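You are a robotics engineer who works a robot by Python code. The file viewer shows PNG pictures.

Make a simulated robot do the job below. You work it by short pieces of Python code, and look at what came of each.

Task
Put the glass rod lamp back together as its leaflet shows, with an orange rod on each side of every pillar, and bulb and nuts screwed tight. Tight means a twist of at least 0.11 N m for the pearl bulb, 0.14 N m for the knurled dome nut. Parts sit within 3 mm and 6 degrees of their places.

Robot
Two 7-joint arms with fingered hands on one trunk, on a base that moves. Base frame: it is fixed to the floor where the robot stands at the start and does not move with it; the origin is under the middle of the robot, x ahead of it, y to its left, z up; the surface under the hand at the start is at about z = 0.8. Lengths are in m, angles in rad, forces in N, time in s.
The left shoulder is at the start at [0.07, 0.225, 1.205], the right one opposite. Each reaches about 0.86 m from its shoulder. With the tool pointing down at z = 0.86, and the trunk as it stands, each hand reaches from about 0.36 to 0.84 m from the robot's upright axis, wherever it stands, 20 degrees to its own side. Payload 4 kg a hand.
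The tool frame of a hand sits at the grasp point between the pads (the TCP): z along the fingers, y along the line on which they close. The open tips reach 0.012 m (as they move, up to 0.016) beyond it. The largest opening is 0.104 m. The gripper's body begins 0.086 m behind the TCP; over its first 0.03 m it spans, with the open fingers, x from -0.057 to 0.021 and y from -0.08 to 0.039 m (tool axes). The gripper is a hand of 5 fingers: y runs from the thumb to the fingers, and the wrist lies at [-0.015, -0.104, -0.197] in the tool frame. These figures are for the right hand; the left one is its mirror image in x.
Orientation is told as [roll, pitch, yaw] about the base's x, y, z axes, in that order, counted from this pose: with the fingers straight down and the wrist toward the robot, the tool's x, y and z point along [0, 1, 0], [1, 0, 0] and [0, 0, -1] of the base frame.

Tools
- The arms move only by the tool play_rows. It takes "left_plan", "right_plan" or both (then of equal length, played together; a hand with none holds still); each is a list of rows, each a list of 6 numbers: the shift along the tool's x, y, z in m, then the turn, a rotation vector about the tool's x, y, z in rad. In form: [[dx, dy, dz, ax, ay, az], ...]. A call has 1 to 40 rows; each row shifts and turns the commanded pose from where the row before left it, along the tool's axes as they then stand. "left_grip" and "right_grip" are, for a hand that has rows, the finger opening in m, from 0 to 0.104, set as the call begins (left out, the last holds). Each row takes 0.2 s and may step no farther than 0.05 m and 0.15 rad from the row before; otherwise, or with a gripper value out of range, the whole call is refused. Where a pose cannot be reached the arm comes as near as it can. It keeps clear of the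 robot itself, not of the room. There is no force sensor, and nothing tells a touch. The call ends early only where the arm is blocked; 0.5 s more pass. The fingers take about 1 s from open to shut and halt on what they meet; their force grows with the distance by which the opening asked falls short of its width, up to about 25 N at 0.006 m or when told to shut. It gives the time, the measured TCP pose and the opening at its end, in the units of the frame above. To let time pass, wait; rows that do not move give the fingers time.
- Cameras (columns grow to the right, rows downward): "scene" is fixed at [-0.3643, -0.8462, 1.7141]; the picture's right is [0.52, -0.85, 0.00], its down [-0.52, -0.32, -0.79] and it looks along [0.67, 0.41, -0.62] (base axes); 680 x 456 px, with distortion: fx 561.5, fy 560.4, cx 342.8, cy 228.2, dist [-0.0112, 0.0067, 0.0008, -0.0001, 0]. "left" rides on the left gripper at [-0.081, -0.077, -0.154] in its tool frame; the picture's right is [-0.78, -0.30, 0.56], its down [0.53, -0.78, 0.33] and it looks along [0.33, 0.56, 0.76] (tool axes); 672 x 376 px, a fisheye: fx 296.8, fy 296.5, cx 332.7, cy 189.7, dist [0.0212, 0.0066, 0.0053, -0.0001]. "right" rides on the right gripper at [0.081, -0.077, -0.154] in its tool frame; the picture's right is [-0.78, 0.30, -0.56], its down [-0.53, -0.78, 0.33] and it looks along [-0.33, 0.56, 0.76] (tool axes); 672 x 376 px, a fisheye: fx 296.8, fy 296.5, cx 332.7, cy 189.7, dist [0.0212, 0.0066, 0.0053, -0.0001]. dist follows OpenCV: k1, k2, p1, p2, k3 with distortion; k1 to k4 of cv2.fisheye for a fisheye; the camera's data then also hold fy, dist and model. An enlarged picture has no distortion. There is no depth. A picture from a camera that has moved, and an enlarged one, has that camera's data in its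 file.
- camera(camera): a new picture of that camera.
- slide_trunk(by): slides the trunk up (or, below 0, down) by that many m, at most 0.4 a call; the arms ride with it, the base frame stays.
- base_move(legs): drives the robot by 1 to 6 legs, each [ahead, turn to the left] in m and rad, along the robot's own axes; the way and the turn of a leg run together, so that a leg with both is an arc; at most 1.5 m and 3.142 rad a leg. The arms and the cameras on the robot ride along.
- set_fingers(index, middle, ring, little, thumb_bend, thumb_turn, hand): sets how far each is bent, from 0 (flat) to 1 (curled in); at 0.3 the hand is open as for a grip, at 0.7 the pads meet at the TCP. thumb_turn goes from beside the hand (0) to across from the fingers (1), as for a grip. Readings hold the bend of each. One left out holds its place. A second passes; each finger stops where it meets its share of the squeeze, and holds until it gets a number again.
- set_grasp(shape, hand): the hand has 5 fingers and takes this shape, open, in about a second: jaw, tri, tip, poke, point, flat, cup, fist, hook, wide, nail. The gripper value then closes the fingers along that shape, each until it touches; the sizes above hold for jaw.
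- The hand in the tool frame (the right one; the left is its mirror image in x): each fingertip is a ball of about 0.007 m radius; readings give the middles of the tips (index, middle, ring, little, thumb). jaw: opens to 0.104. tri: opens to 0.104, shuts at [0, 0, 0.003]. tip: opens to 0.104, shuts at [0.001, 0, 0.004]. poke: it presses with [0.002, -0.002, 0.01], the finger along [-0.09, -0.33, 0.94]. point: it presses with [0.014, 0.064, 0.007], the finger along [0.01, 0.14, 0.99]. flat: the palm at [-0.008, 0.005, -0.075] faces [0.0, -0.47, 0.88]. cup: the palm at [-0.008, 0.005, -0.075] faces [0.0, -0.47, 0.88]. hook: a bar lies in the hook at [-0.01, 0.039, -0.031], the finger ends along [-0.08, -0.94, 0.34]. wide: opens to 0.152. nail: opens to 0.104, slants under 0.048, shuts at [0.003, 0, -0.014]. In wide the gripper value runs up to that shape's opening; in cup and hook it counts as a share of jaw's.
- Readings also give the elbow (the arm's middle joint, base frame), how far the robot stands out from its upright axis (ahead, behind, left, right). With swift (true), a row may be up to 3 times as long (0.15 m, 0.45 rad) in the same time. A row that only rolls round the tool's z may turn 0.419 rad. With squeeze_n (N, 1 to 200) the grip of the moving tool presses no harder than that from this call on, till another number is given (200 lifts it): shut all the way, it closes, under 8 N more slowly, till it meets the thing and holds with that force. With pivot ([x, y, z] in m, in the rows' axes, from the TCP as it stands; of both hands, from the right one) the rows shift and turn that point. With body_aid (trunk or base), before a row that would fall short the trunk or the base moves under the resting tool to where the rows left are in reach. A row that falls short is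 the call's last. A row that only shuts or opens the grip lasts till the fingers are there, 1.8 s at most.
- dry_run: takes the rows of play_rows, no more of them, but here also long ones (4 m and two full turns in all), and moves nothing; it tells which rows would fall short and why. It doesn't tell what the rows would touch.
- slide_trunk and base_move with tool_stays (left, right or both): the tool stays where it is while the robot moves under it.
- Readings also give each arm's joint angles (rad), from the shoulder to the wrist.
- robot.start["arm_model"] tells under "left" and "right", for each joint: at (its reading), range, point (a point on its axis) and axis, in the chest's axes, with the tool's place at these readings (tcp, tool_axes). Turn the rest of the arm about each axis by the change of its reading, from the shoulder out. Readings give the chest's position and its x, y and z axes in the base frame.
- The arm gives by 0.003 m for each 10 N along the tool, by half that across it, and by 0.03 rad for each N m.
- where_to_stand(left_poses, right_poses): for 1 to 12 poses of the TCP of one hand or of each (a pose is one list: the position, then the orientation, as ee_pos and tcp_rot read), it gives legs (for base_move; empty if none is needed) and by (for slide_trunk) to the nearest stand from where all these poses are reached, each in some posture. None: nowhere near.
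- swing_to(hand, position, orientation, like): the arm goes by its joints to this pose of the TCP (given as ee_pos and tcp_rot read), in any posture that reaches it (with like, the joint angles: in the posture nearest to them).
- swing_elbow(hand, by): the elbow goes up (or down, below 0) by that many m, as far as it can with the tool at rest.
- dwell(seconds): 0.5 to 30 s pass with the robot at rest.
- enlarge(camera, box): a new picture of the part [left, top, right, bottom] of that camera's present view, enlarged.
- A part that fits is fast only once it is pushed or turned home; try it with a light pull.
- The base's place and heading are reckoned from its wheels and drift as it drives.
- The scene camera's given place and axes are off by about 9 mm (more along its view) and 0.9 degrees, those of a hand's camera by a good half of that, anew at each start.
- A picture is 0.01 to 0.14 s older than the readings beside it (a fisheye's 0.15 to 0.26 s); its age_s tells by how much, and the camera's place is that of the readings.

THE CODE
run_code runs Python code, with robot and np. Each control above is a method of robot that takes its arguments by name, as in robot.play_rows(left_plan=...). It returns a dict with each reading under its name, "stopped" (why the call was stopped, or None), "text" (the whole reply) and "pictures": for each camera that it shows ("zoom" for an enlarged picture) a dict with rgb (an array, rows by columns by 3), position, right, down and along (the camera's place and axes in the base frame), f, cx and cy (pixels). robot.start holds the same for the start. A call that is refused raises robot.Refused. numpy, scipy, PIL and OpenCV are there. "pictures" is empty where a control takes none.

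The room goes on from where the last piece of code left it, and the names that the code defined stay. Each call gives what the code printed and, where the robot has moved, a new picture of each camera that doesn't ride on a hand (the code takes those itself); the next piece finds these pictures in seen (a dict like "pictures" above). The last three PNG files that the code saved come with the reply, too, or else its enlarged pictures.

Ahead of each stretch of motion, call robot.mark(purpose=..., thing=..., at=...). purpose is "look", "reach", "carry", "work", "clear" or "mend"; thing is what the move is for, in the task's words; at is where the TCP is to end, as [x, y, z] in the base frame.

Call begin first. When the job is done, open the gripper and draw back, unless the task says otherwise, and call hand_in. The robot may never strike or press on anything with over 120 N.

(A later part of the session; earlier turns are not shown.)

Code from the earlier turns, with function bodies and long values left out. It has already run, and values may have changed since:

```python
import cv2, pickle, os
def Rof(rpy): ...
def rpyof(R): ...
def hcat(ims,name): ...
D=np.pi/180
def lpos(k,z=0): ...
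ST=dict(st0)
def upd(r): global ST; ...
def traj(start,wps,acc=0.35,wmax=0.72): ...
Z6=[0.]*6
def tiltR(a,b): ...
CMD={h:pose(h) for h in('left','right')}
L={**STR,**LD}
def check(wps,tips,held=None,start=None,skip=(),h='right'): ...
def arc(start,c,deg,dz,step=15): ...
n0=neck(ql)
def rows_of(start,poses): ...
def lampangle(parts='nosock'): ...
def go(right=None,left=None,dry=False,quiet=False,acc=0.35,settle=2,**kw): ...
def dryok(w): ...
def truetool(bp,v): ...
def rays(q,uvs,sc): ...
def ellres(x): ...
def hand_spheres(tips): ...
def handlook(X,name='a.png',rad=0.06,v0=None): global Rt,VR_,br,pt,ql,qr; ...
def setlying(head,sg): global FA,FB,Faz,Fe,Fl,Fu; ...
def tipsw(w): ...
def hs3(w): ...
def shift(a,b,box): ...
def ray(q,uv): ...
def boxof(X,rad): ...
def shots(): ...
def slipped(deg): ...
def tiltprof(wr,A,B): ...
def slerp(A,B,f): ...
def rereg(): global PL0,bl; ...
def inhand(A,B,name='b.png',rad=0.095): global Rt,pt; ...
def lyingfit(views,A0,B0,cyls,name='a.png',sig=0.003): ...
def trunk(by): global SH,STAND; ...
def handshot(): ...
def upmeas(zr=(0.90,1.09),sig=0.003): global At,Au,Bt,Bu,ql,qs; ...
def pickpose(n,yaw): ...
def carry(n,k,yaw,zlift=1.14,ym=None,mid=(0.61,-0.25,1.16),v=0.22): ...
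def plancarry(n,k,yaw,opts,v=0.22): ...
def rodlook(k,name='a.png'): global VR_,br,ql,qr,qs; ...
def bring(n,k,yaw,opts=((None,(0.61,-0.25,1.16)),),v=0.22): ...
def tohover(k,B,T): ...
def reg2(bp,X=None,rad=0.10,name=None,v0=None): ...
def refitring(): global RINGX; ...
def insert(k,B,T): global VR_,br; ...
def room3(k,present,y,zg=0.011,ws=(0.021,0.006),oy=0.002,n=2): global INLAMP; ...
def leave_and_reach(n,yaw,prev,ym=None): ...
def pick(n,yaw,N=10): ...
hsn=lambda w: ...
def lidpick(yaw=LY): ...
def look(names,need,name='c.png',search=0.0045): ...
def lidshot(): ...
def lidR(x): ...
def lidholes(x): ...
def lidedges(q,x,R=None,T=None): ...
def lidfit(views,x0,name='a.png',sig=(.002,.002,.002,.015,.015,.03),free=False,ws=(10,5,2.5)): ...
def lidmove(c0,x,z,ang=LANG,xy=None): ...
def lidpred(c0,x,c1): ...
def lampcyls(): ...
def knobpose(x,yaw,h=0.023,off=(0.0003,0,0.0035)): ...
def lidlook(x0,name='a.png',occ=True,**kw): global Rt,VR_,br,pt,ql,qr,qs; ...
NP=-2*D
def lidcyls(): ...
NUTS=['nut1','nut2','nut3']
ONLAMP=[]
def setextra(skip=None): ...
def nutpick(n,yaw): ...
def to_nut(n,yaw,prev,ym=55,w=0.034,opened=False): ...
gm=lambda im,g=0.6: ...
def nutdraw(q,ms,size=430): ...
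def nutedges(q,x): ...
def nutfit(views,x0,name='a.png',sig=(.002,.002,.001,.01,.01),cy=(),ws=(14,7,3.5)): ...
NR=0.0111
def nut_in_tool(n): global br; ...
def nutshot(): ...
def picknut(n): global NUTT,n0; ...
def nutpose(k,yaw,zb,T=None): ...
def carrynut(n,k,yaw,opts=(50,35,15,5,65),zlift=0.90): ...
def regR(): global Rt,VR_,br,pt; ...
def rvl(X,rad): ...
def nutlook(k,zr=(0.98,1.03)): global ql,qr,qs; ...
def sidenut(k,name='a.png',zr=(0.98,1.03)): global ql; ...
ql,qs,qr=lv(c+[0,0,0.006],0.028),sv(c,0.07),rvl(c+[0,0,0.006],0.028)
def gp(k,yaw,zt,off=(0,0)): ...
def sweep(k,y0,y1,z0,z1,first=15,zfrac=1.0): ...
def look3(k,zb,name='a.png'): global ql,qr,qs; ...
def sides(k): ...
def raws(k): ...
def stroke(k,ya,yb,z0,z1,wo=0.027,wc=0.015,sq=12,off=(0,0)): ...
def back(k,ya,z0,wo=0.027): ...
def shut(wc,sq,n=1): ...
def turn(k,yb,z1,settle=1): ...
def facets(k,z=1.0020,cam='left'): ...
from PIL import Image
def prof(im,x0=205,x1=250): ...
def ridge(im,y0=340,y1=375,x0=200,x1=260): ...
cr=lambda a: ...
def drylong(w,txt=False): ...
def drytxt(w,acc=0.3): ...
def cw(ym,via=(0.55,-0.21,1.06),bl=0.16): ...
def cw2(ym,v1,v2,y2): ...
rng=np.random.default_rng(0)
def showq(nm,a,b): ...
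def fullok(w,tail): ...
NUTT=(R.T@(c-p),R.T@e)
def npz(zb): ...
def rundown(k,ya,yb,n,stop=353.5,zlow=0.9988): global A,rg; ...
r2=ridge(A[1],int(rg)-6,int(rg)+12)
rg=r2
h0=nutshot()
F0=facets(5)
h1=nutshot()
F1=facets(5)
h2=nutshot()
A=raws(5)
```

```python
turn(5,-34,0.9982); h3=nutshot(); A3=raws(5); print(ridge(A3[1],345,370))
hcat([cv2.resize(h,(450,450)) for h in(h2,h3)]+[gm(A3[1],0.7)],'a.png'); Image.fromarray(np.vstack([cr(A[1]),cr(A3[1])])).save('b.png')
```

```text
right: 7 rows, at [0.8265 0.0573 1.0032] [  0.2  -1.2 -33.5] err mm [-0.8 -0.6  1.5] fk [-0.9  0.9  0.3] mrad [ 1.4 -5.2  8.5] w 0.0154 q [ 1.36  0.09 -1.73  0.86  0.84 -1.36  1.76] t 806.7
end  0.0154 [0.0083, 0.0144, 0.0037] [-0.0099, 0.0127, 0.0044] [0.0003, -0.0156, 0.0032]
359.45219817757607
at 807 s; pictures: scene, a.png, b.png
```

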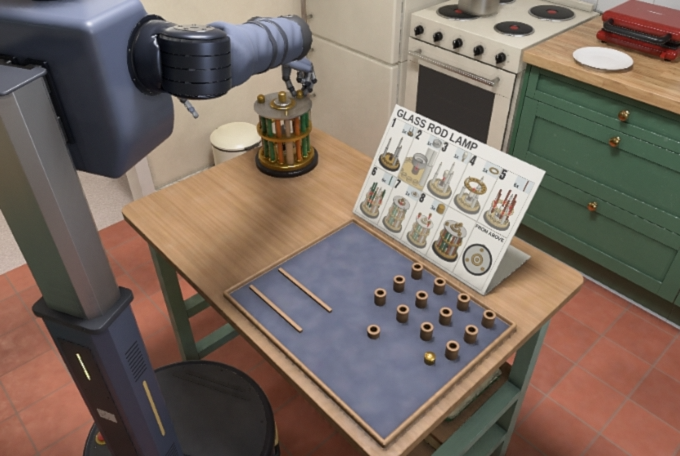

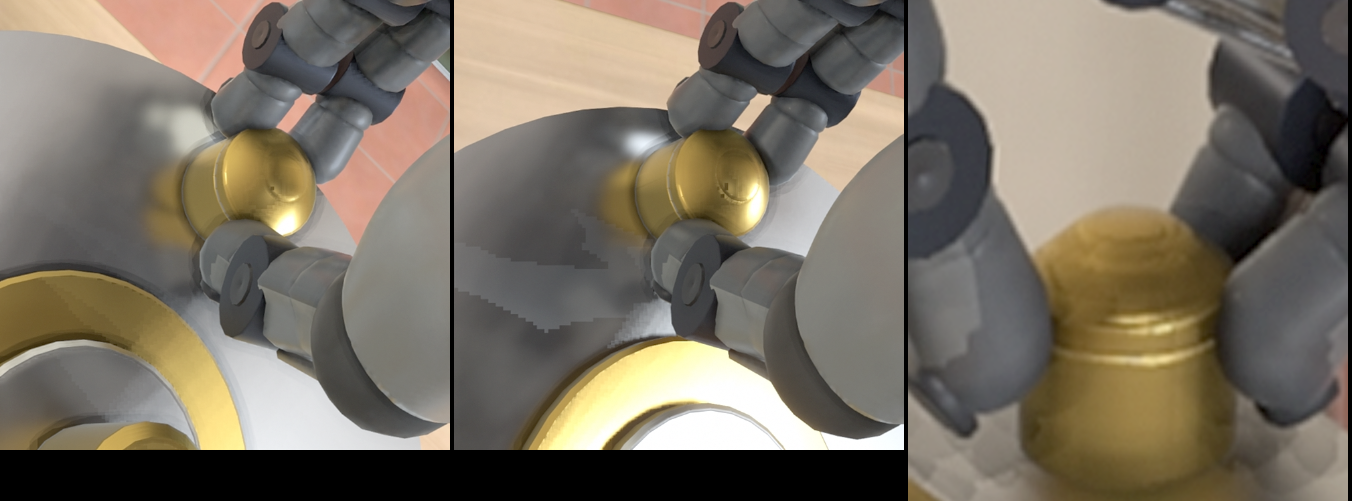

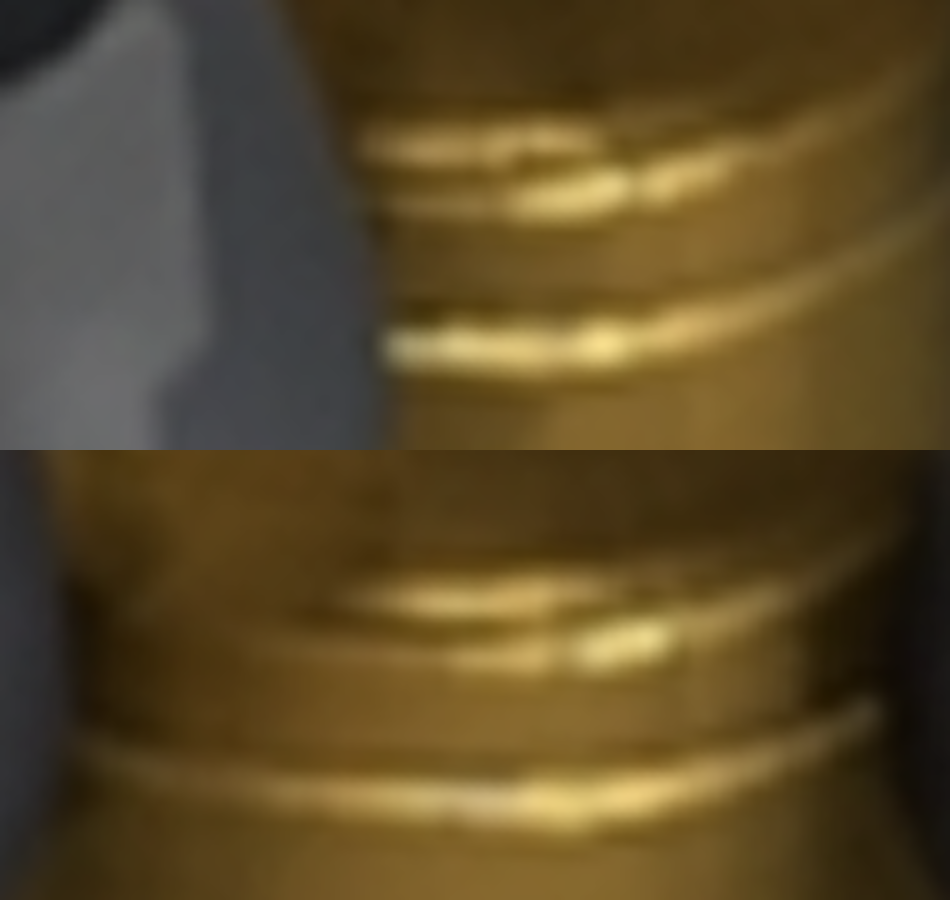

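```python
turn(5,-53.3,0.9982); h4=nutshot(); A4=raws(5); print(ridge(A4[1],345,370))
hcat([cv2.resize(h,(450,450)) for h in(h3,h4)]+[gm(A4[0],0.7)],'a.png'); Image.fromarray(np.vstack([cr(A3[1]),cr(A4[1])])).save('b.png')
```

```text
right: 6 rows, at [0.8272 0.0589 1.001 ] [  0.2  -1.  -52.9] err mm [-0.   1.  -0.7] fk [-0.5  1.2  0.2] mrad [ 2.8 -2.9  7.3] w 0.0155 q [ 1.33 -0.12 -1.65  0.48  0.84 -1.48  1.85] t 808.4
end  0.0155 [0.0089, 0.0124, 0.0039] [-0.0085, 0.0137, 0.0038] [-0.0005, -0.0151, 0.0023]
359.8963396549225
at 808 s; pictures: scene, a.png, b.png
```

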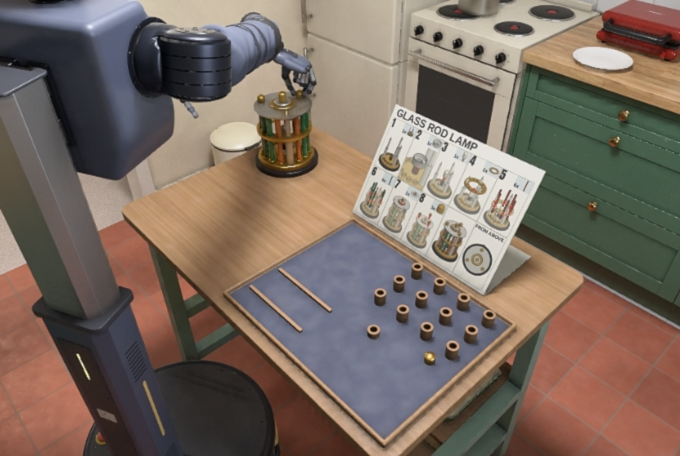

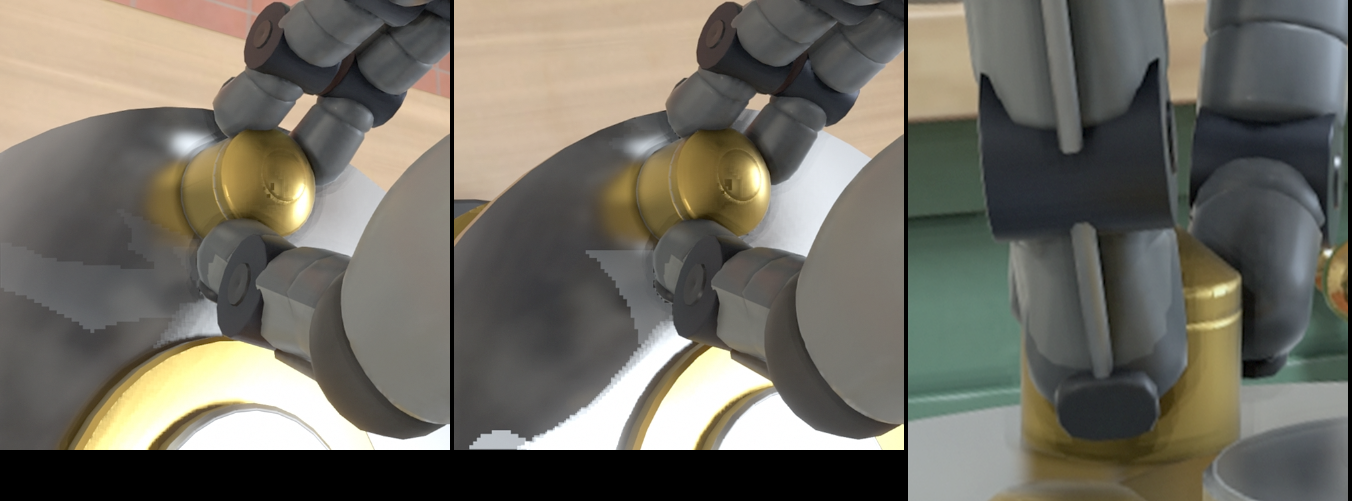

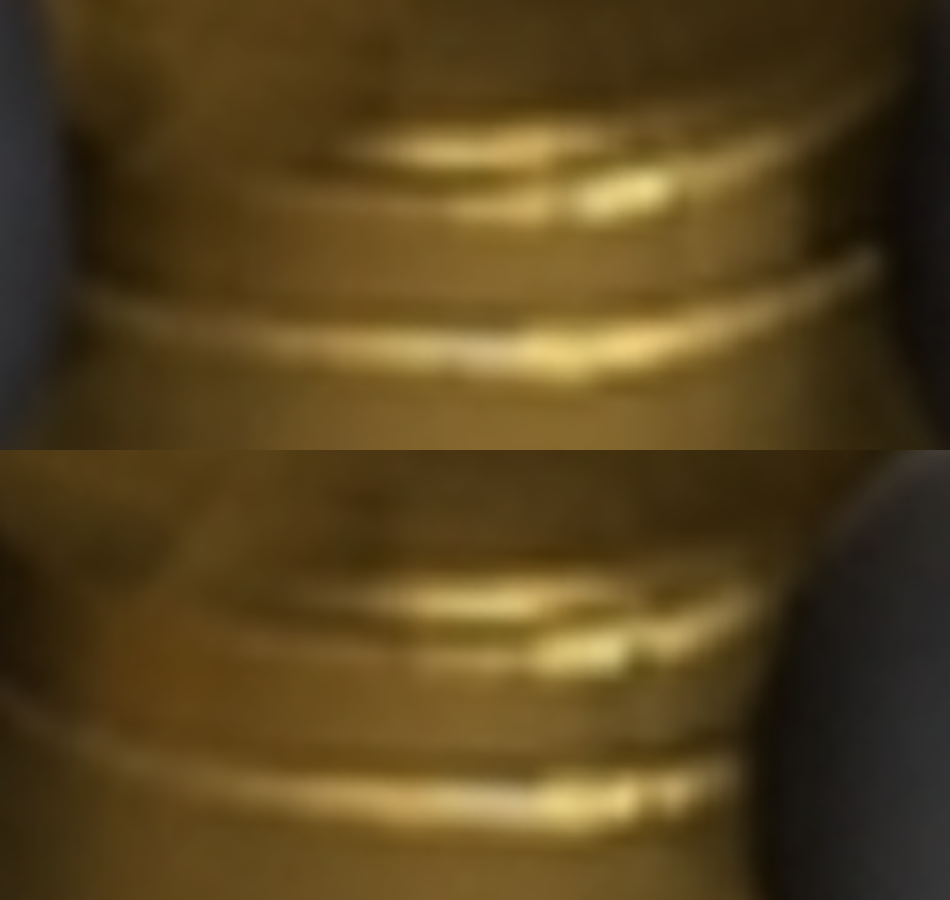

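```python
back(5,60,0.9980); shut(0.013,25,1); h0=nutshot(); G0=facets(5)
turn(5,28,0.9980); F0=facets(5); h1=nutshot()
Image.fromarray(gm(np.vstack([G0,F0]),0.7)).save('b.png')
hcat([cv2.resize(h,(450,450)) for h in(h0,h1)],'a.png')
```

```text
grip 0.0153 [0.0073, 0.0122, 0.0043] [-0.0088, 0.0132, 0.0023] [-0.0009, -0.0161, 0.0029]
right: 7 rows, at [0.827  0.0571 1.0021] [-0.2 -1.3 28.2] err mm [-0.7 -1.   0.6] fk [0.  0.8 0.5] mrad [-1.4 -5.9  4.2] w 0.0152 q [ 1.39  0.39 -1.77  1.13  1.08 -0.7   0.74] t 816.3
end  0.0152 [0.0082, 0.0122, 0.0024] [-0.0089, 0.0147, 0.0035] [-0.0016, -0.0153, 0.0031]
at 816 s; pictures: scene, b.png, a.png
```

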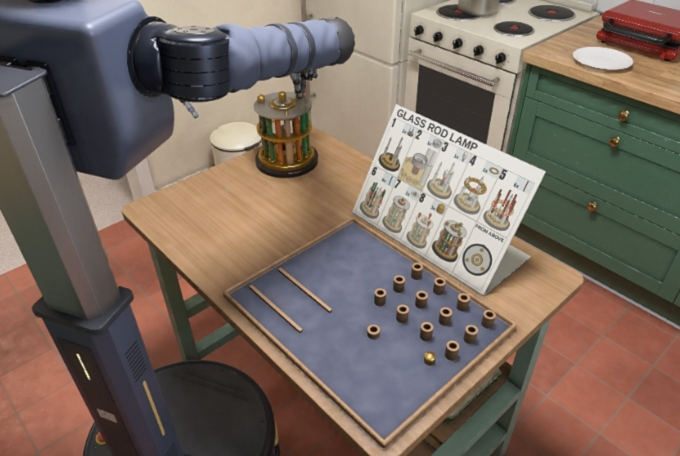

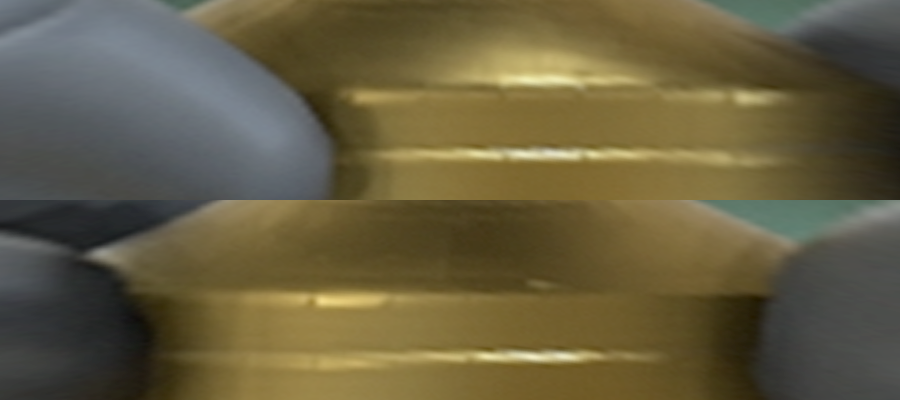

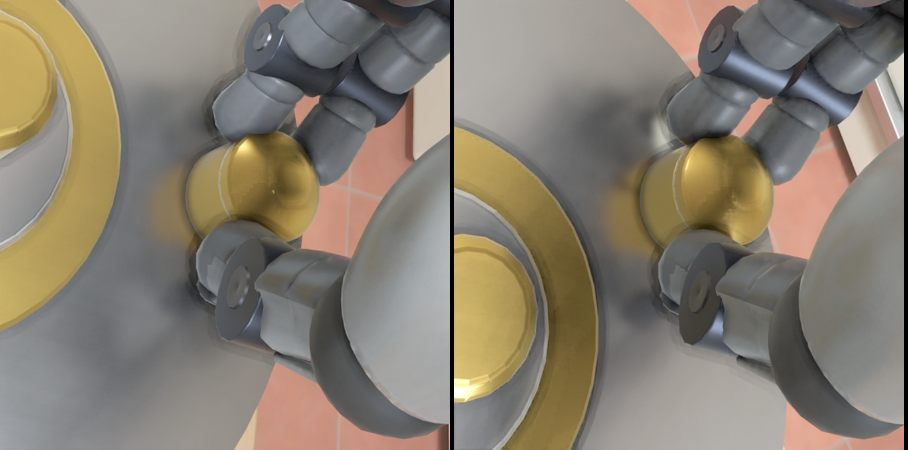

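```python
turn(5,-4,0.9980); F1=facets(5); h2=nutshot(); A=raws(5); print(ridge(A[1],345,370),lampangle())
Image.fromarray(gm(np.vstack([G0,F0,F1]),0.7)).save('b.png')
hcat([cv2.resize(h,(450,450)) for h in(h0,h2)]+[gm(A[1],0.7)],'a.png')
```

```text
right: 7 rows, at [0.8277 0.0576 1.0018] [ 0.2 -1.4 -3.7] err mm [ 0.2 -0.4  0.3] fk [ 0.7 -0.6  1.9] mrad [ 2.6 -6.7  4.9] w 0.0151 q [ 1.37  0.28 -1.75  1.1   0.81 -1.06  1.4 ] t 818.9
end  0.0151 [0.0089, 0.0134, 0.0036] [-0.0078, 0.013, 0.0023] [0.0013, -0.0165, 0.0033]
360.82126545906067 (array([0.02, 0.27, 0.03]), np.float64(0.37))
at 819 s; pictures: scene, b.png, a.png
```

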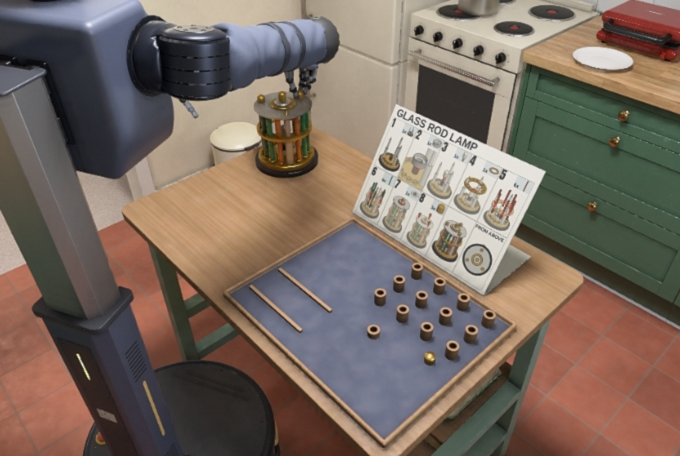

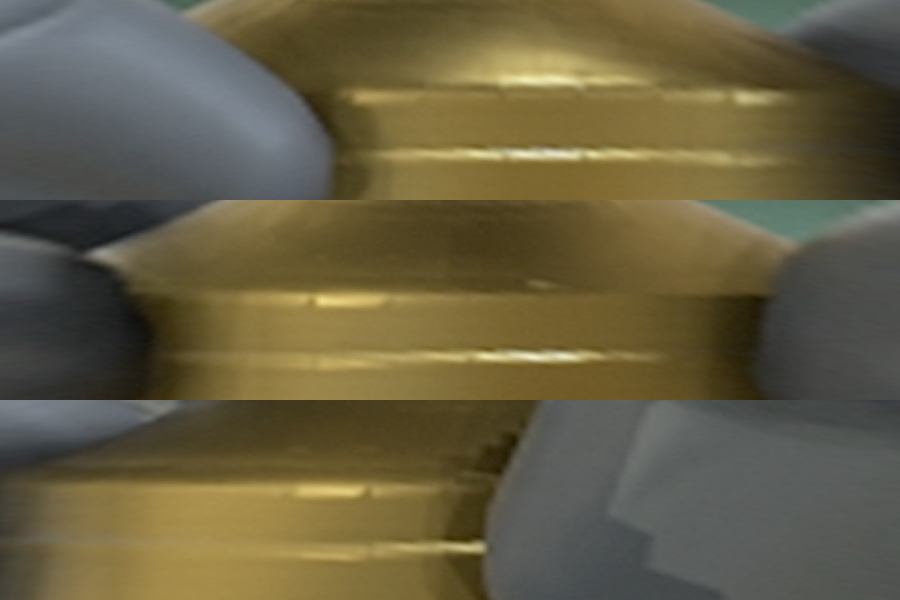

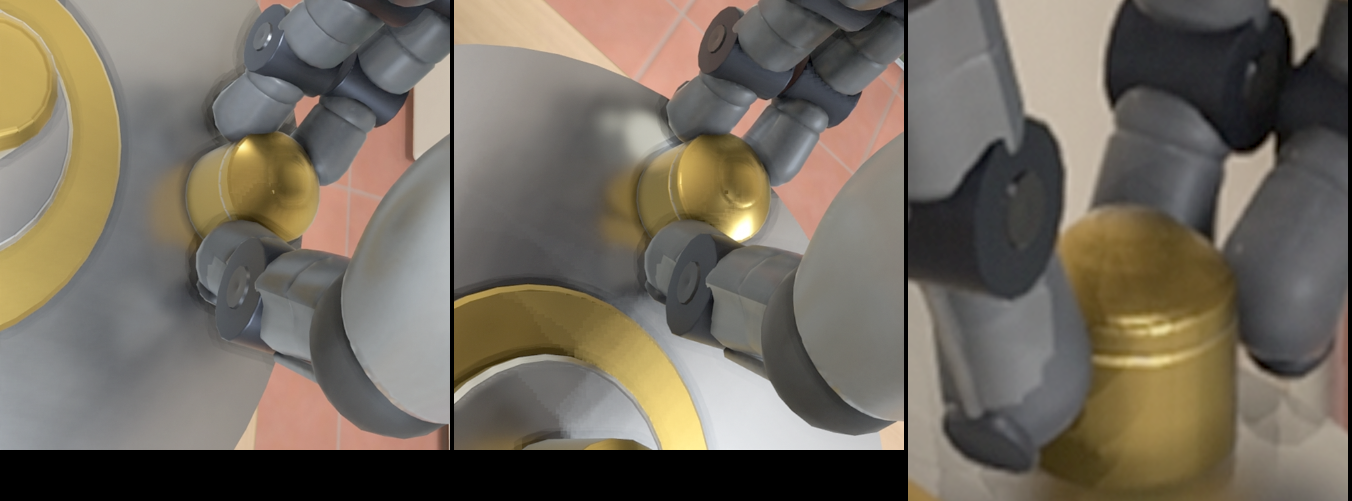

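```python
turn(5,-36,0.9980); h3=nutshot(); A3=raws(5); print(ridge(A3[1],345,370),lampangle())
hcat([cv2.resize(h,(450,450)) for h in(h0,h3)]+[gm(A3[0],0.7)],'a.png'); Image.fromarray(np.vstack([cr(A[1]),cr(A3[1])])).save('b.png')
```

```text
right: 7 rows, at [0.8274 0.0556 1.0011] [  0.1  -0.9 -35.6] err mm [ 0.1 -2.3 -0.4] fk [ 0.2 -0.5 -0.5] mrad [3.1 0.8 6.4] w 0.0171 q [ 1.35  0.07 -1.7   0.82  0.83 -1.38  1.75] t 820.8
end  0.0171 [0.0091, 0.0129, 0.0036] [-0.0078, 0.013, 0.0023] [0.0006, -0.0168, 0.0027]
360.76994156837463 (array([ 0.06,  0.1 , -0.14]), np.float64(0.39))
at 821 s; pictures: scene, a.png, b.png
```

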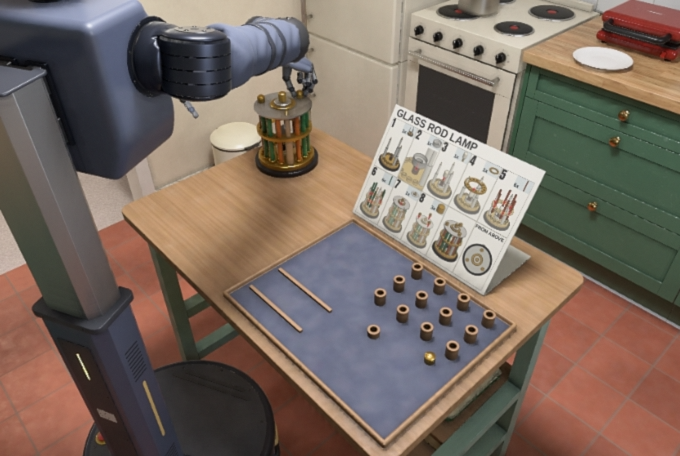

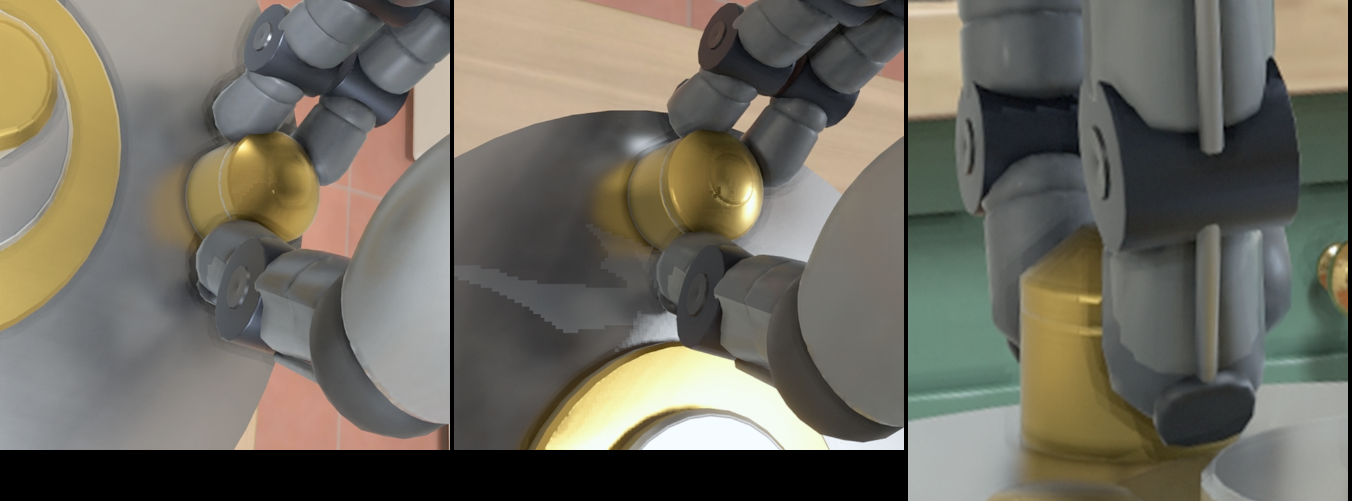

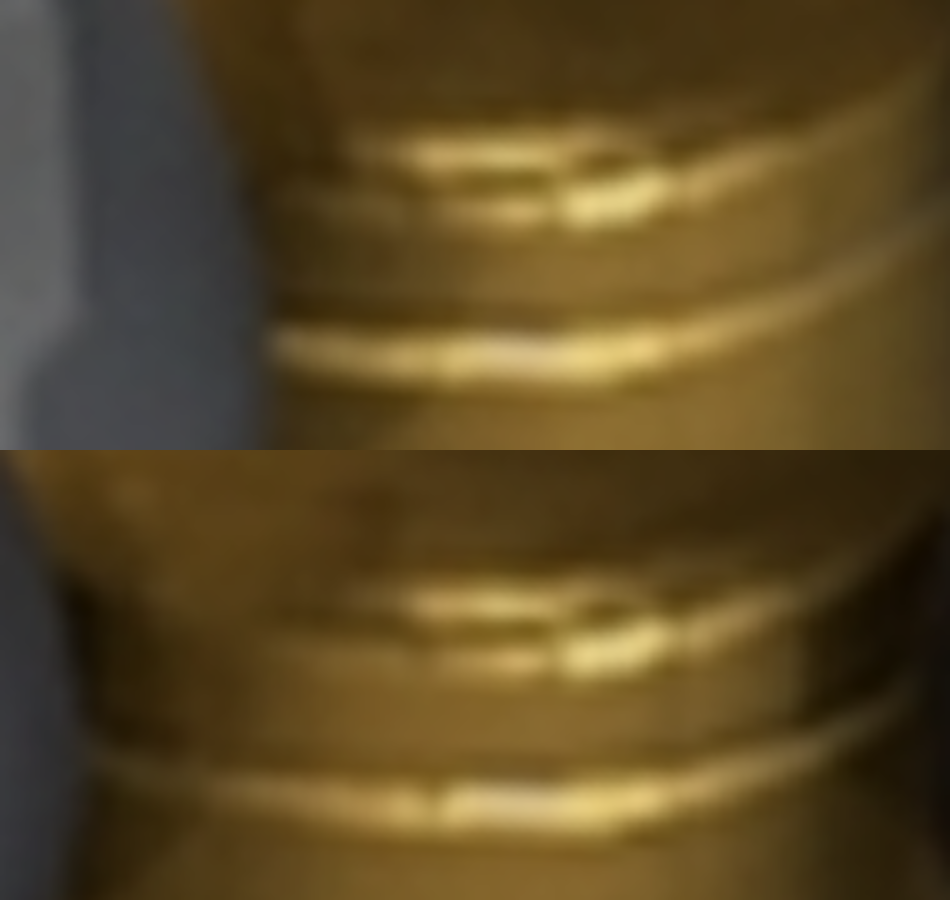

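```python
ONLAMP[:]=[10,5]; p,R=CMD['right']; setextra('nut3')
def coarse(w,m,start=None):
    tr=traj(start or CMD['right'],w,0.35); return tr[m-1:-1:m]+[tr[-1]]
def way_to(n,yaw,ym,via=(0.56,-0.22,1.04)):
    pk,Rk=nutpick(n,yaw)
    return [(p+[0,0,0.02],R,0.08,0),(np.r_[p[:2],1.058],R,0.18,0.02),(np.array(via),Rof([0,NP,ym*D]),0.23,0.18),(pk+[0,0,0.085],Rk,0.23,0.04),(pk+[0,0,0.026],Rk,0.1)],(pk,Rk)
def way_back(pk,Rk,ym,yaw,via=(0.55,-0.24,1.04)):
    ph,Rh=gp(0,yaw,1.016)
    return [(np.r_[pk[:2],0.90],Rk,0.12,0.035),(np.array(via),Rof([0,NP,ym*D]),0.22,0.16),(np.r_[ph[:2],1.062],Rh,0.22,0.02),(ph,Rh,0.07)]
for yaw in (18,80,85):
    for ym in (0,20,40,60):
        w1,(pk,Rk)=way_to('nut3',yaw,ym); a=coarse(w1+[(pk,Rk,0.1)],2); res=[int(dryok(w1+[(pk,Rk,0.1)]))]
        for yb in (30,45,60,75,85):
            w2=way_back(pk,Rk,yb,85); b=coarse(w2,2,(pk,Rk)); tail=[gp(0,y,1.0) for y in (85,50,15,-20,-55)]
            rows=rows_of(CMD['right'],a+b+tail); assert len(rows)<=40,len(rows)
            res.append((yb,int('every row is in reach' in robot.dry_run(right_plan=rows)['text'])))
        print(yaw,ym,res)
    check(w1[1:]+[(pk,Rk,0.1)],tipsw(0.032),start=w1[0][:2])
```

```text
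18 0 [1, (30, 1), (45, 1), (60, 1), (75, 1), (85, 1)]
18 20 [1, (30, 1), (45, 1), (60, 1), (75, 1), (85, 1)]
18 40 [1, (30, 1), (45, 1), (60, 1), (75, 1), (85, 1)]
18 60 [1, (30, 1), (45, 1), (60, 1), (75, 1), (85, 1)]
30 rows; wrist 0.322 0.598 clear mm 5.0 f0 row 29 leaflet 0.135 other hand 0.198
80 0 [1, (30, 1), (45, 1), (60, 1), (75, 1), (85, 1)]
80 20 [1, (30, 1), (45, 1), (60, 1), (75, 1), (85, 1)]
80 40 [1, (30, 1), (45, 1), (60, 1), (75, 1), (85, 1)]
80 60 [1, (30, 1), (45, 1), (60, 1), (75, 1), (85, 1)]
30 rows; wrist 0.33 0.637 clear mm 11.0 f1 row 29 leaflet 0.136 other hand 0.198
85 0 [1, (30, 1), (45, 1), (60, 1), (75, 1), (85, 1)]
85 20 [1, (30, 1), (45, 1), (60, 1), (75, 1), (85, 1)]
85 40 [1, (30, 1), (45, 1), (60, 1), (75, 1), (85, 1)]
85 60 [1, (30, 1), (45, 1), (60, 1), (75, 1), (85, 1)]
30 rows; wrist 0.331 0.638 clear mm 12.4 th row 29 leaflet 0.136 other hand 0.198
at 821 s; pictures: scene
```

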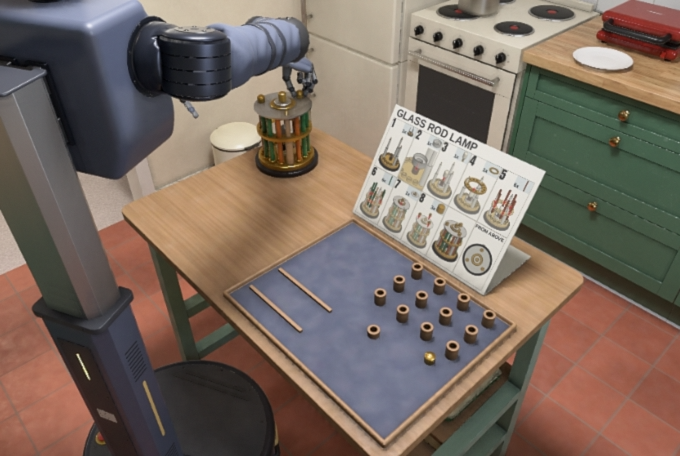

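```python
for yaw in (60,66,72,78):
    w1,(pk,Rk)=way_to('nut3',yaw,35); print(yaw,end=' '); check([(pk,Rk,0.1)],tipsw(0.032),start=w1[-1][:2])
setextra(5)
for w_ in (0.027,0.030,0.032): check([(p+[0,0,0.0005],R,0.08,0)],tipsw(w_))
```

```text
60 3 rows; wrist 0.616 0.626 clear mm -0.2 f1 row 2 leaflet 0.194 other hand 0.906
66 3 rows; wrist 0.62 0.63 clear mm 3.3 f1 row 2 leaflet 0.195 other hand 0.904
72 3 rows; wrist 0.624 0.634 clear mm 6.5 f1 row 1 leaflet 0.195 other hand 0.902
78 3 rows; wrist 0.626 0.636 clear mm 9.8 f1 row 1 leaflet 0.197 other hand 0.901
1 rows; wrist 0.605 0.605 clear mm 4.5 th row 0 leaflet 0.266 other hand 0.185
1 rows; wrist 0.605 0.605 clear mm 3.4 th row 0 leaflet 0.266 other hand 0.185
1 rows; wrist 0.605 0.605 clear mm 2.7 th row 0 leaflet 0.266 other hand 0.185
at 821 s; pictures: none, as the robot has not moved
```

```python
w1,(pk,Rk)=way_to('nut3',76,35); setextra('nut3'); assert dryok(w1+[(pk,Rk,0.1)]); check(w1[1:],tipsw(0.031),start=w1[0][:2])
robot.mark(purpose='clear',thing='knurled dome nut',at=[float(p[0]),float(p[1]),1.058])
upd(robot.play_rows(right_plan=[Z6],right_grip=0.031))
robot.mark(purpose='reach',thing='knurled dome nut',at=[float(a) for a in pk])
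go(right=w1); print(ST['right_elbow'])
T5=raws(5); hcat([gm(a,0.7) for a in T5]+[cv2.resize(nutshot(),(500,500))],'a.png')
```

```text
26 rows; wrist 0.298 0.622 clear mm 12.7 th row 0 leaflet 0.135 other hand 0.198
right: 29 rows, at [ 0.3135 -0.6182  0.844 ] [-0.2 -2.2 76.2] err mm [ 3.5 -2.4 -3.1] fk [ 2.7 -4.4 -2.4] mrad [ 3.3 -3.9  3.4] w 0.0314 q [ 2.53  2.2  -2.58  0.57  1.83 -1.62 -2.53] t 828.3
[0.1971, -0.4784, 1.1903]
at 828 s; pictures: scene, a.png
```

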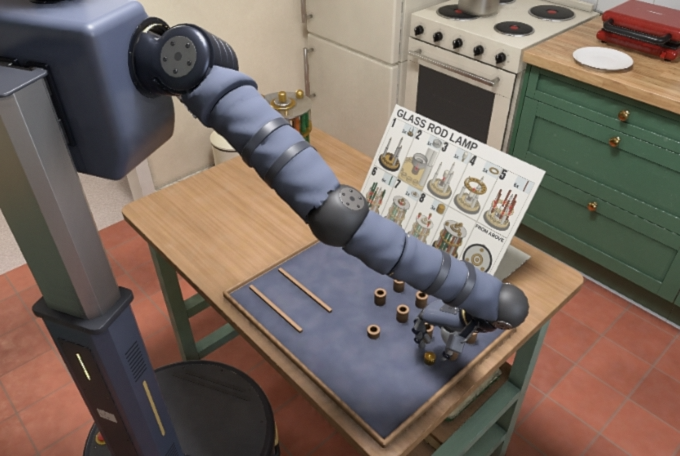

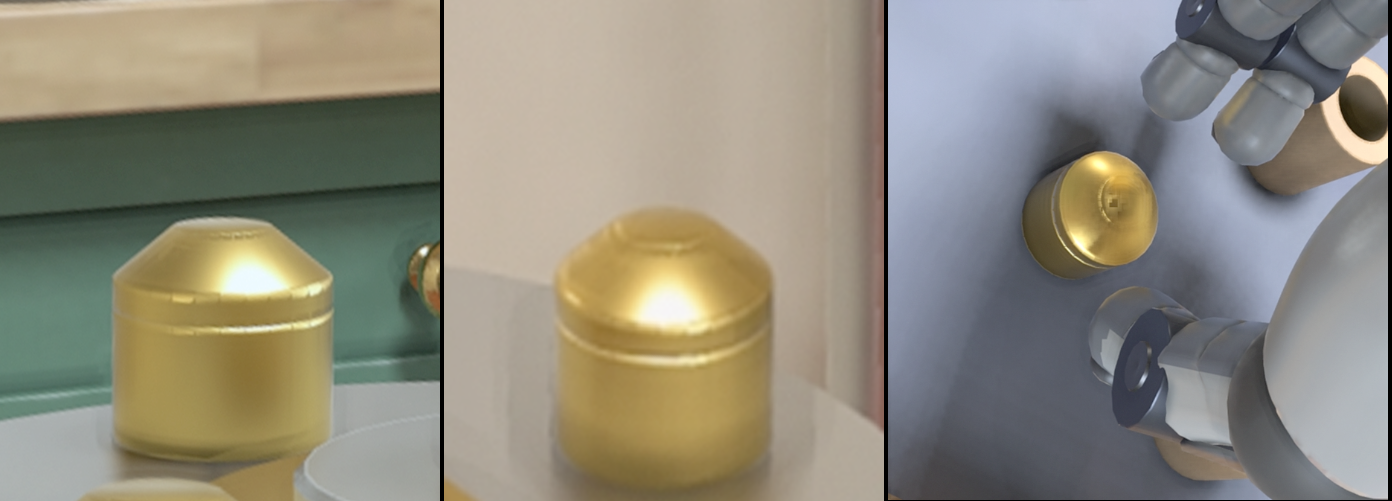

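```python
picknut('nut3')
```

```text
scores [0.4  0.14 0.13 0.12 0.07] [-0.0013  0.0005 -0.001   0.      0.    ]
nut [-1.3  0.5 -0.5] grip point in tool [ 5.7  1.3 26.7] true-cmd [ 3.5 -2.4 -3.3]
grip 0.0193 [0.009, 0.0147, 0.0044] [-0.0079, 0.0159, 0.0031] [0.0005, -0.0144, 0.002] [2.672, 2.225, -2.569, 0.433, 1.681, -1.635, -2.615]
at 831 s; pictures: scene, c.png, b.png
```

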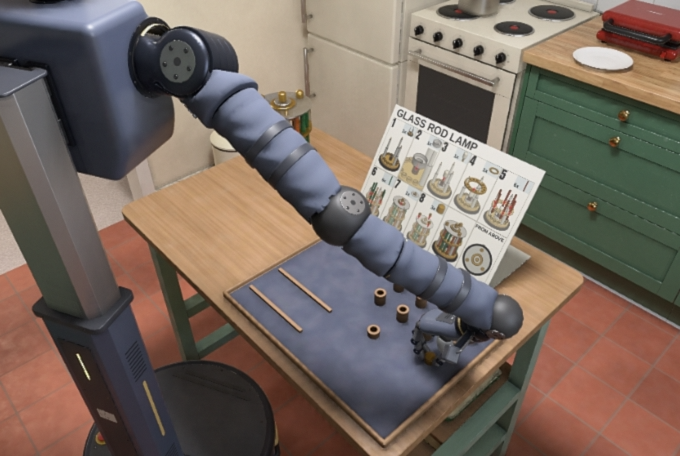

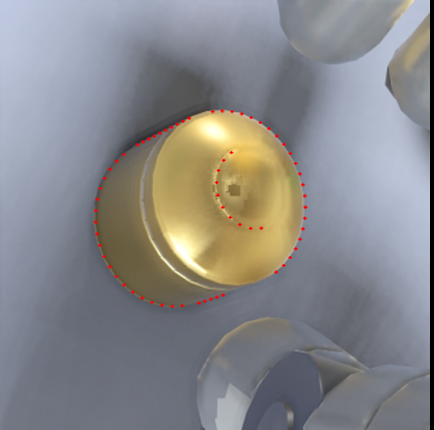

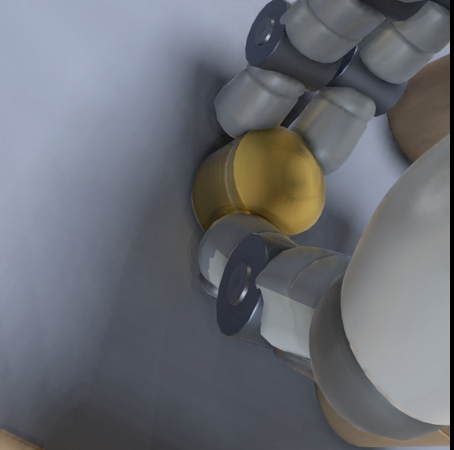

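```python
p,R=CMD['right']; setextra('nut3')
held=np.array([np.r_[NUTT[0]+NUTT[1]*h+NR*0.7*np.array([np.cos(a),np.sin(a),0]),0.0035] for h in(0.003,0.012) for a in np.arange(8)*np.pi/4])
def cw3(ym,via,yaw):
    ph,Rh=nutpose(0,yaw,L['zst']+0.007)
    return [(np.r_[p[:2],0.90],R,0.12,0.035),(np.array(via),Rof([0,NP,ym*D]),0.22,0.16),(np.r_[ph[:2],1.062],Rh,0.22,0.02),(ph,Rh,0.07)]
for yaw in (85,100):
  tail=[gp(0,y,1.0) for y in (yaw,60,30,0,-30,-58,0,60,118)]
  for via in ((0.55,-0.26,1.04),(0.52,-0.30,1.02)):
    for ym in (45,60,72,80,88):
        print(yaw,via,ym,[fullok(cw3(ym+rng.normal(0,1)*(i>0),np.array(via)+rng.normal(0,0.006,3)*(i>0),yaw),tail) for i in range(3)])
check(cw3(80,(0.55,-0.26,1.04),85),ST['right_fingertips'],held)
```

```text
85 (0.55, -0.26, 1.04) 45 [1, 1, 1]
85 (0.55, -0.26, 1.04) 60 [1, 1, 1]
85 (0.55, -0.26, 1.04) 72 [1, 1, 1]
85 (0.55, -0.26, 1.04) 80 [1, 1, 1]
85 (0.55, -0.26, 1.04) 88 [1, 1, 1]
85 (0.52, -0.3, 1.02) 45 [1, 1, 1]
85 (0.52, -0.3, 1.02) 60 [1, 1, 1]
85 (0.52, -0.3, 1.02) 72 [1, 1, 1]
85 (0.52, -0.3, 1.02) 80 [1, 1, 1]
85 (0.52, -0.3, 1.02) 88 [1, 1, 1]
100 (0.55, -0.26, 1.04) 45 [1, 1, 1]
100 (0.55, -0.26, 1.04) 60 [1, 1, 1]
100 (0.55, -0.26, 1.04) 72 [0, 0, 1]
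100 (0.55, -0.26, 1.04) 80 [0, 1, 0]
100 (0.55, -0.26, 1.04) 88 [0, 0, 0]
100 (0.52, -0.3, 1.02) 45 [1, 1, 1]
100 (0.52, -0.3, 1.02) 60 [1, 1, 1]
100 (0.52, -0.3, 1.02) 72 [0, 0, 0]
100 (0.52, -0.3, 1.02) 80 [0, 0, 0]
100 (0.52, -0.3, 1.02) 88 [0, 0, 0]
26 rows; wrist 0.381 0.626 clear mm 7.3 held row 25 leaflet 0.155 other hand 0.204
at 831 s; pictures: scene
```

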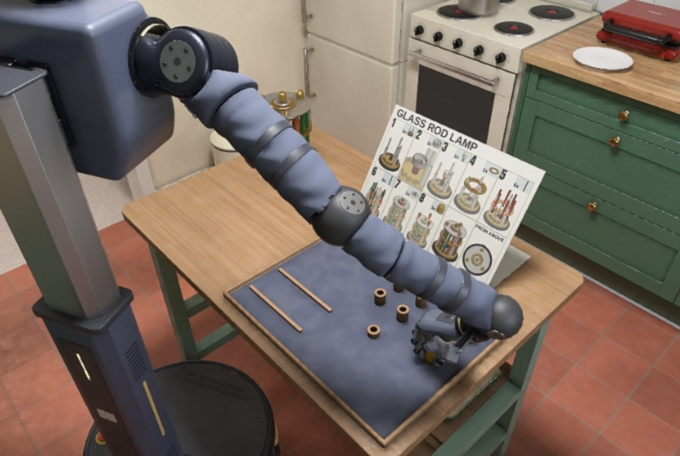

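```python
wr=cw3(60,(0.55,-0.26,1.04),85); dw,cl=check(wr,ST['right_fingertips'],held); assert cl>0.002
robot.mark(purpose='carry',thing='knurled dome nut',at=[float(a) for a in nutpose(0,85,0.990)[0]])
go(right=wr,acc=0.3); NUTS.remove('nut3'); f=ST['right_fingertips']; print('held',ST['right_gripper_width'],f[0],f[1],f[4],ST['right_elbow'])
x=nutlook(0); hcat([cv2.resize(n0,(450,450)),cv2.resize(nutshot(),(450,450))],'b.png')
```

```text
26 rows; wrist 0.355 0.626 clear mm 7.3 held row 25 leaflet 0.15 other hand 0.204
right: 29 rows, at [0.7181 0.0249 1.0214] [-0.5 -2.  85.4] err mm [-3.1  0.8  2. ] fk [-3.8  0.5  1.9] mrad [-0.7 -9.   7.2] w 0.0157 q [ 1.49  0.63 -1.87  1.37  2.1  -0.67 -0.86] t 838.4
held 0.0157 [0.0091, 0.0134, 0.0038] [-0.0089, 0.0152, 0.0038] [0.0001, -0.0155, 0.0027] [0.538, -0.3119, 1.3219]
scores [0.82 0.82 0.82 0.82 0.51] [ 0.0021  0.002  -0.0023 -0.0002  0.     -0.    ]
true-cmd [-1.3  2.5 -0.2]
scores [0.22 0.21 0.2  0.2  0.18] [ 0.0006 -0.0021  0.0002 -0.0006  0.0007]
nut off stud [-0.6  0.6] bottom 1.0054 tilt [-1.1  0.8]
az 124 -141
at 838 s; pictures: scene, c.png, a.png, b.png
```

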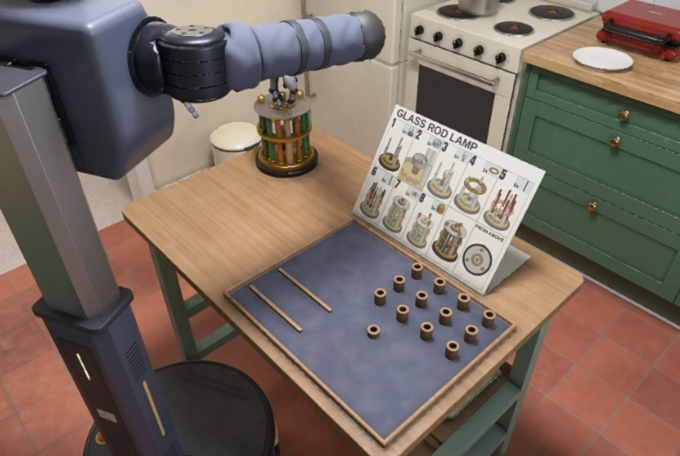

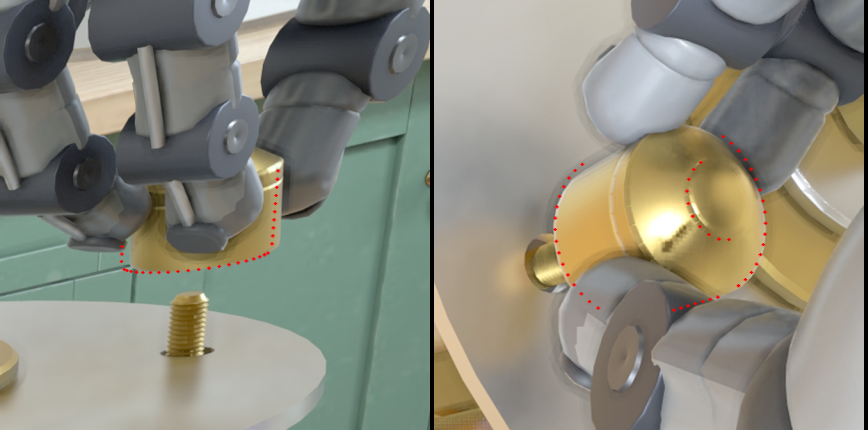

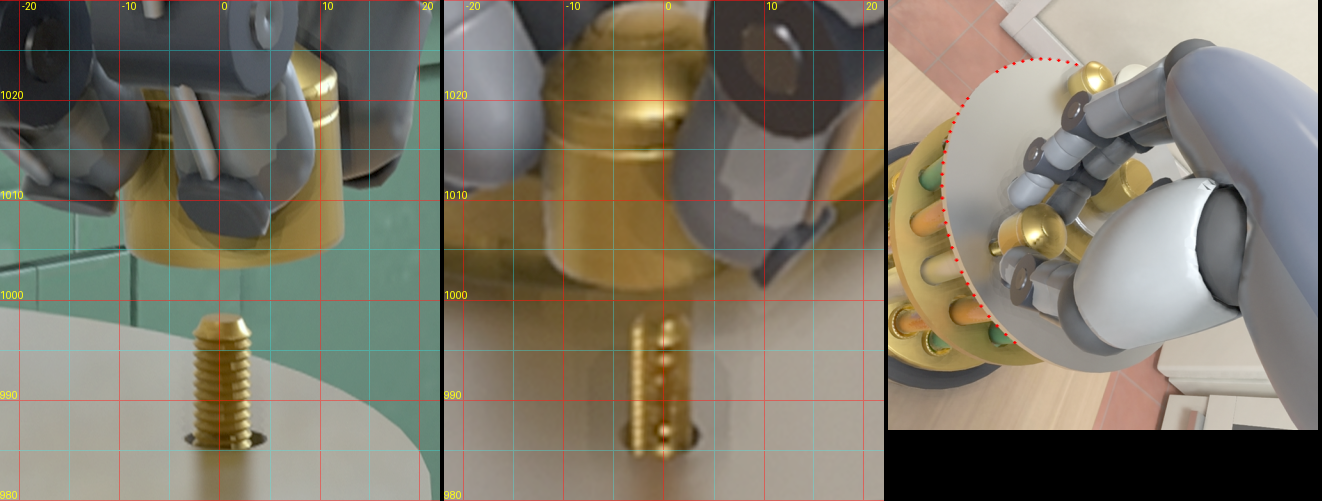

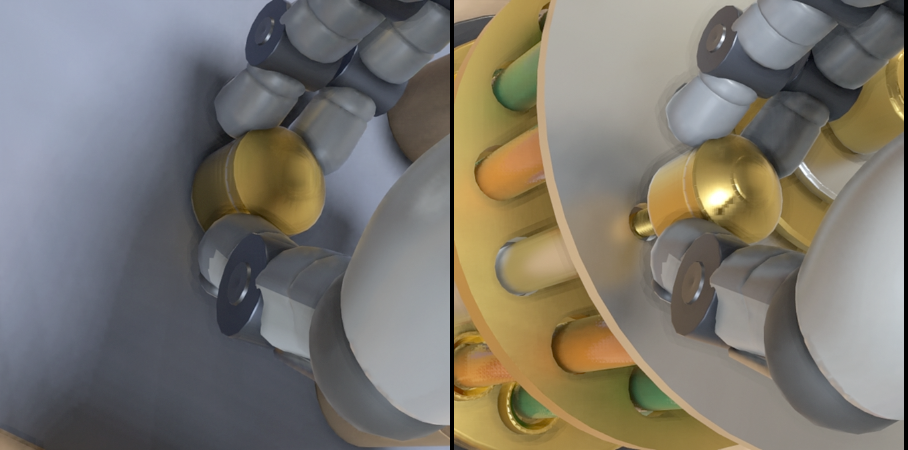

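```python
x=nutfit([ql,qs,qr],np.r_[lpos(0)[:2]+[-0.0012,-0.0005],1.0056,-2*D,1*D],'c.png',sig=(.001,.001,.0008,.02,.02),cy=lidcyls()[1:],ws=(6,4,2.5)); print('nut off stud',np.round((x[:2]-lpos(0)[:2])*1000,1),'bottom',round(x[2],4),'tilt',np.round(x[3:]/D,1))
```

```text
scores [0.31 0.3  0.25 0.22 0.22] [ 0.0008 -0.0003  0.0001 -0.0011 -0.0009]
nut off stud [-0.4 -0.8] bottom 1.0057 tilt [-3.7 -0.4]
at 838 s; pictures: c.png
```

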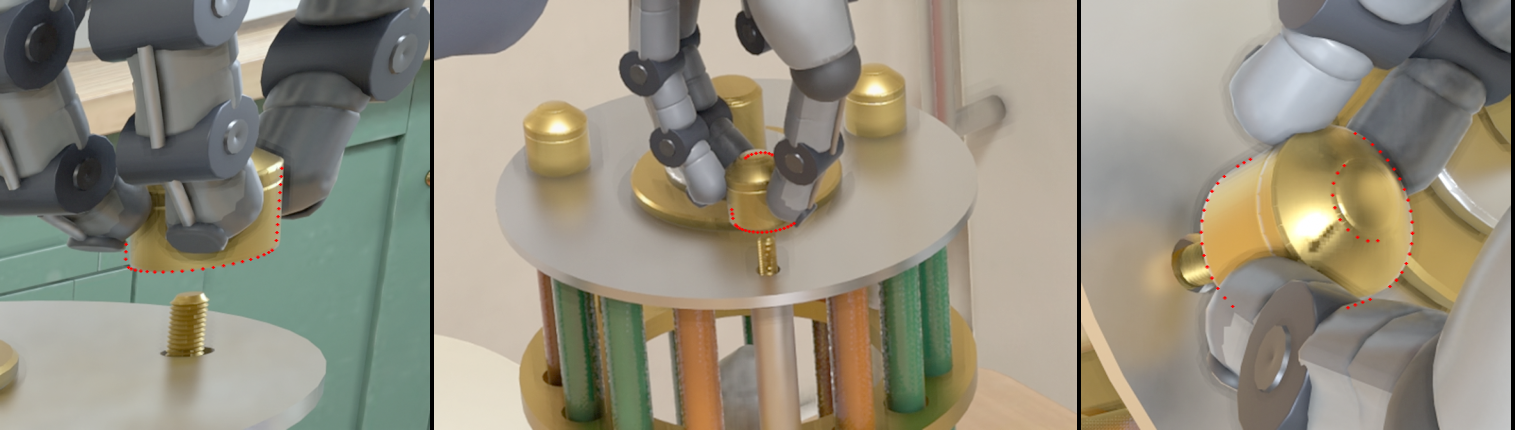

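```python
p,R=CMD['right']; p=p+np.array([-0.0025,0.001,0.001]); CMD['right']=(p,R); tx,ty=-2.5*D,0.8*D
c=np.r_[lpos(0)[:2]+[-0.0011,-0.0006],1.0056]; e=tiltR(tx,ty)@np.array([0,0,1.]); NUTT=(R.T@(c-p),R.T@e); print(NUTT)
R2=tiltR(-tx,-ty)@R
def npz(zb): return np.r_[lpos(0)[:2],zb]-R2@NUTT[0],R2
w=[(*npz(1.0015),0.03,0.002),(*npz(0.9903),0.025)]
setextra(0); w2=arc(w[-1][:2],lpos(0),-25,-0.0014); w2+=arc(w2[-1][:2],lpos(0),-118,0.0)
ok=dryok(w+w2); print(ok); dw,cl=check(w+w2,ST['right_fingertips']); print(np.round(rpyof(R2)/D,1)); assert ok and cl>0.002
go(right=w,acc=0.2)
C0=raws(0); hcat([gm(a,0.7) for a in C0]+[cv2.resize(nutshot(),(500,500))],'a.png')
```

```text
(array([-0.0012, -0.0005,  0.0148]), array([-0.0101,  0.0795, -0.9968]))
True
23 rows; wrist 0.447 0.547 clear mm 5.6 th row 13 leaflet 0.184 other hand 0.181
[-0.6 -4.6 85. ]
right: 6 rows, at [0.7181 0.0252 1.0063] [-0.8 -4.9 85.4] err mm [-1.5  0.1  1.3] fk [-1.  -0.8  1.2] mrad [ 6.1 -4.4  6.6] w 0.0162 q [ 1.43  0.65 -1.85  1.35  2.15 -0.63 -0.96] t 840.3
at 840 s; pictures: scene, a.png
```

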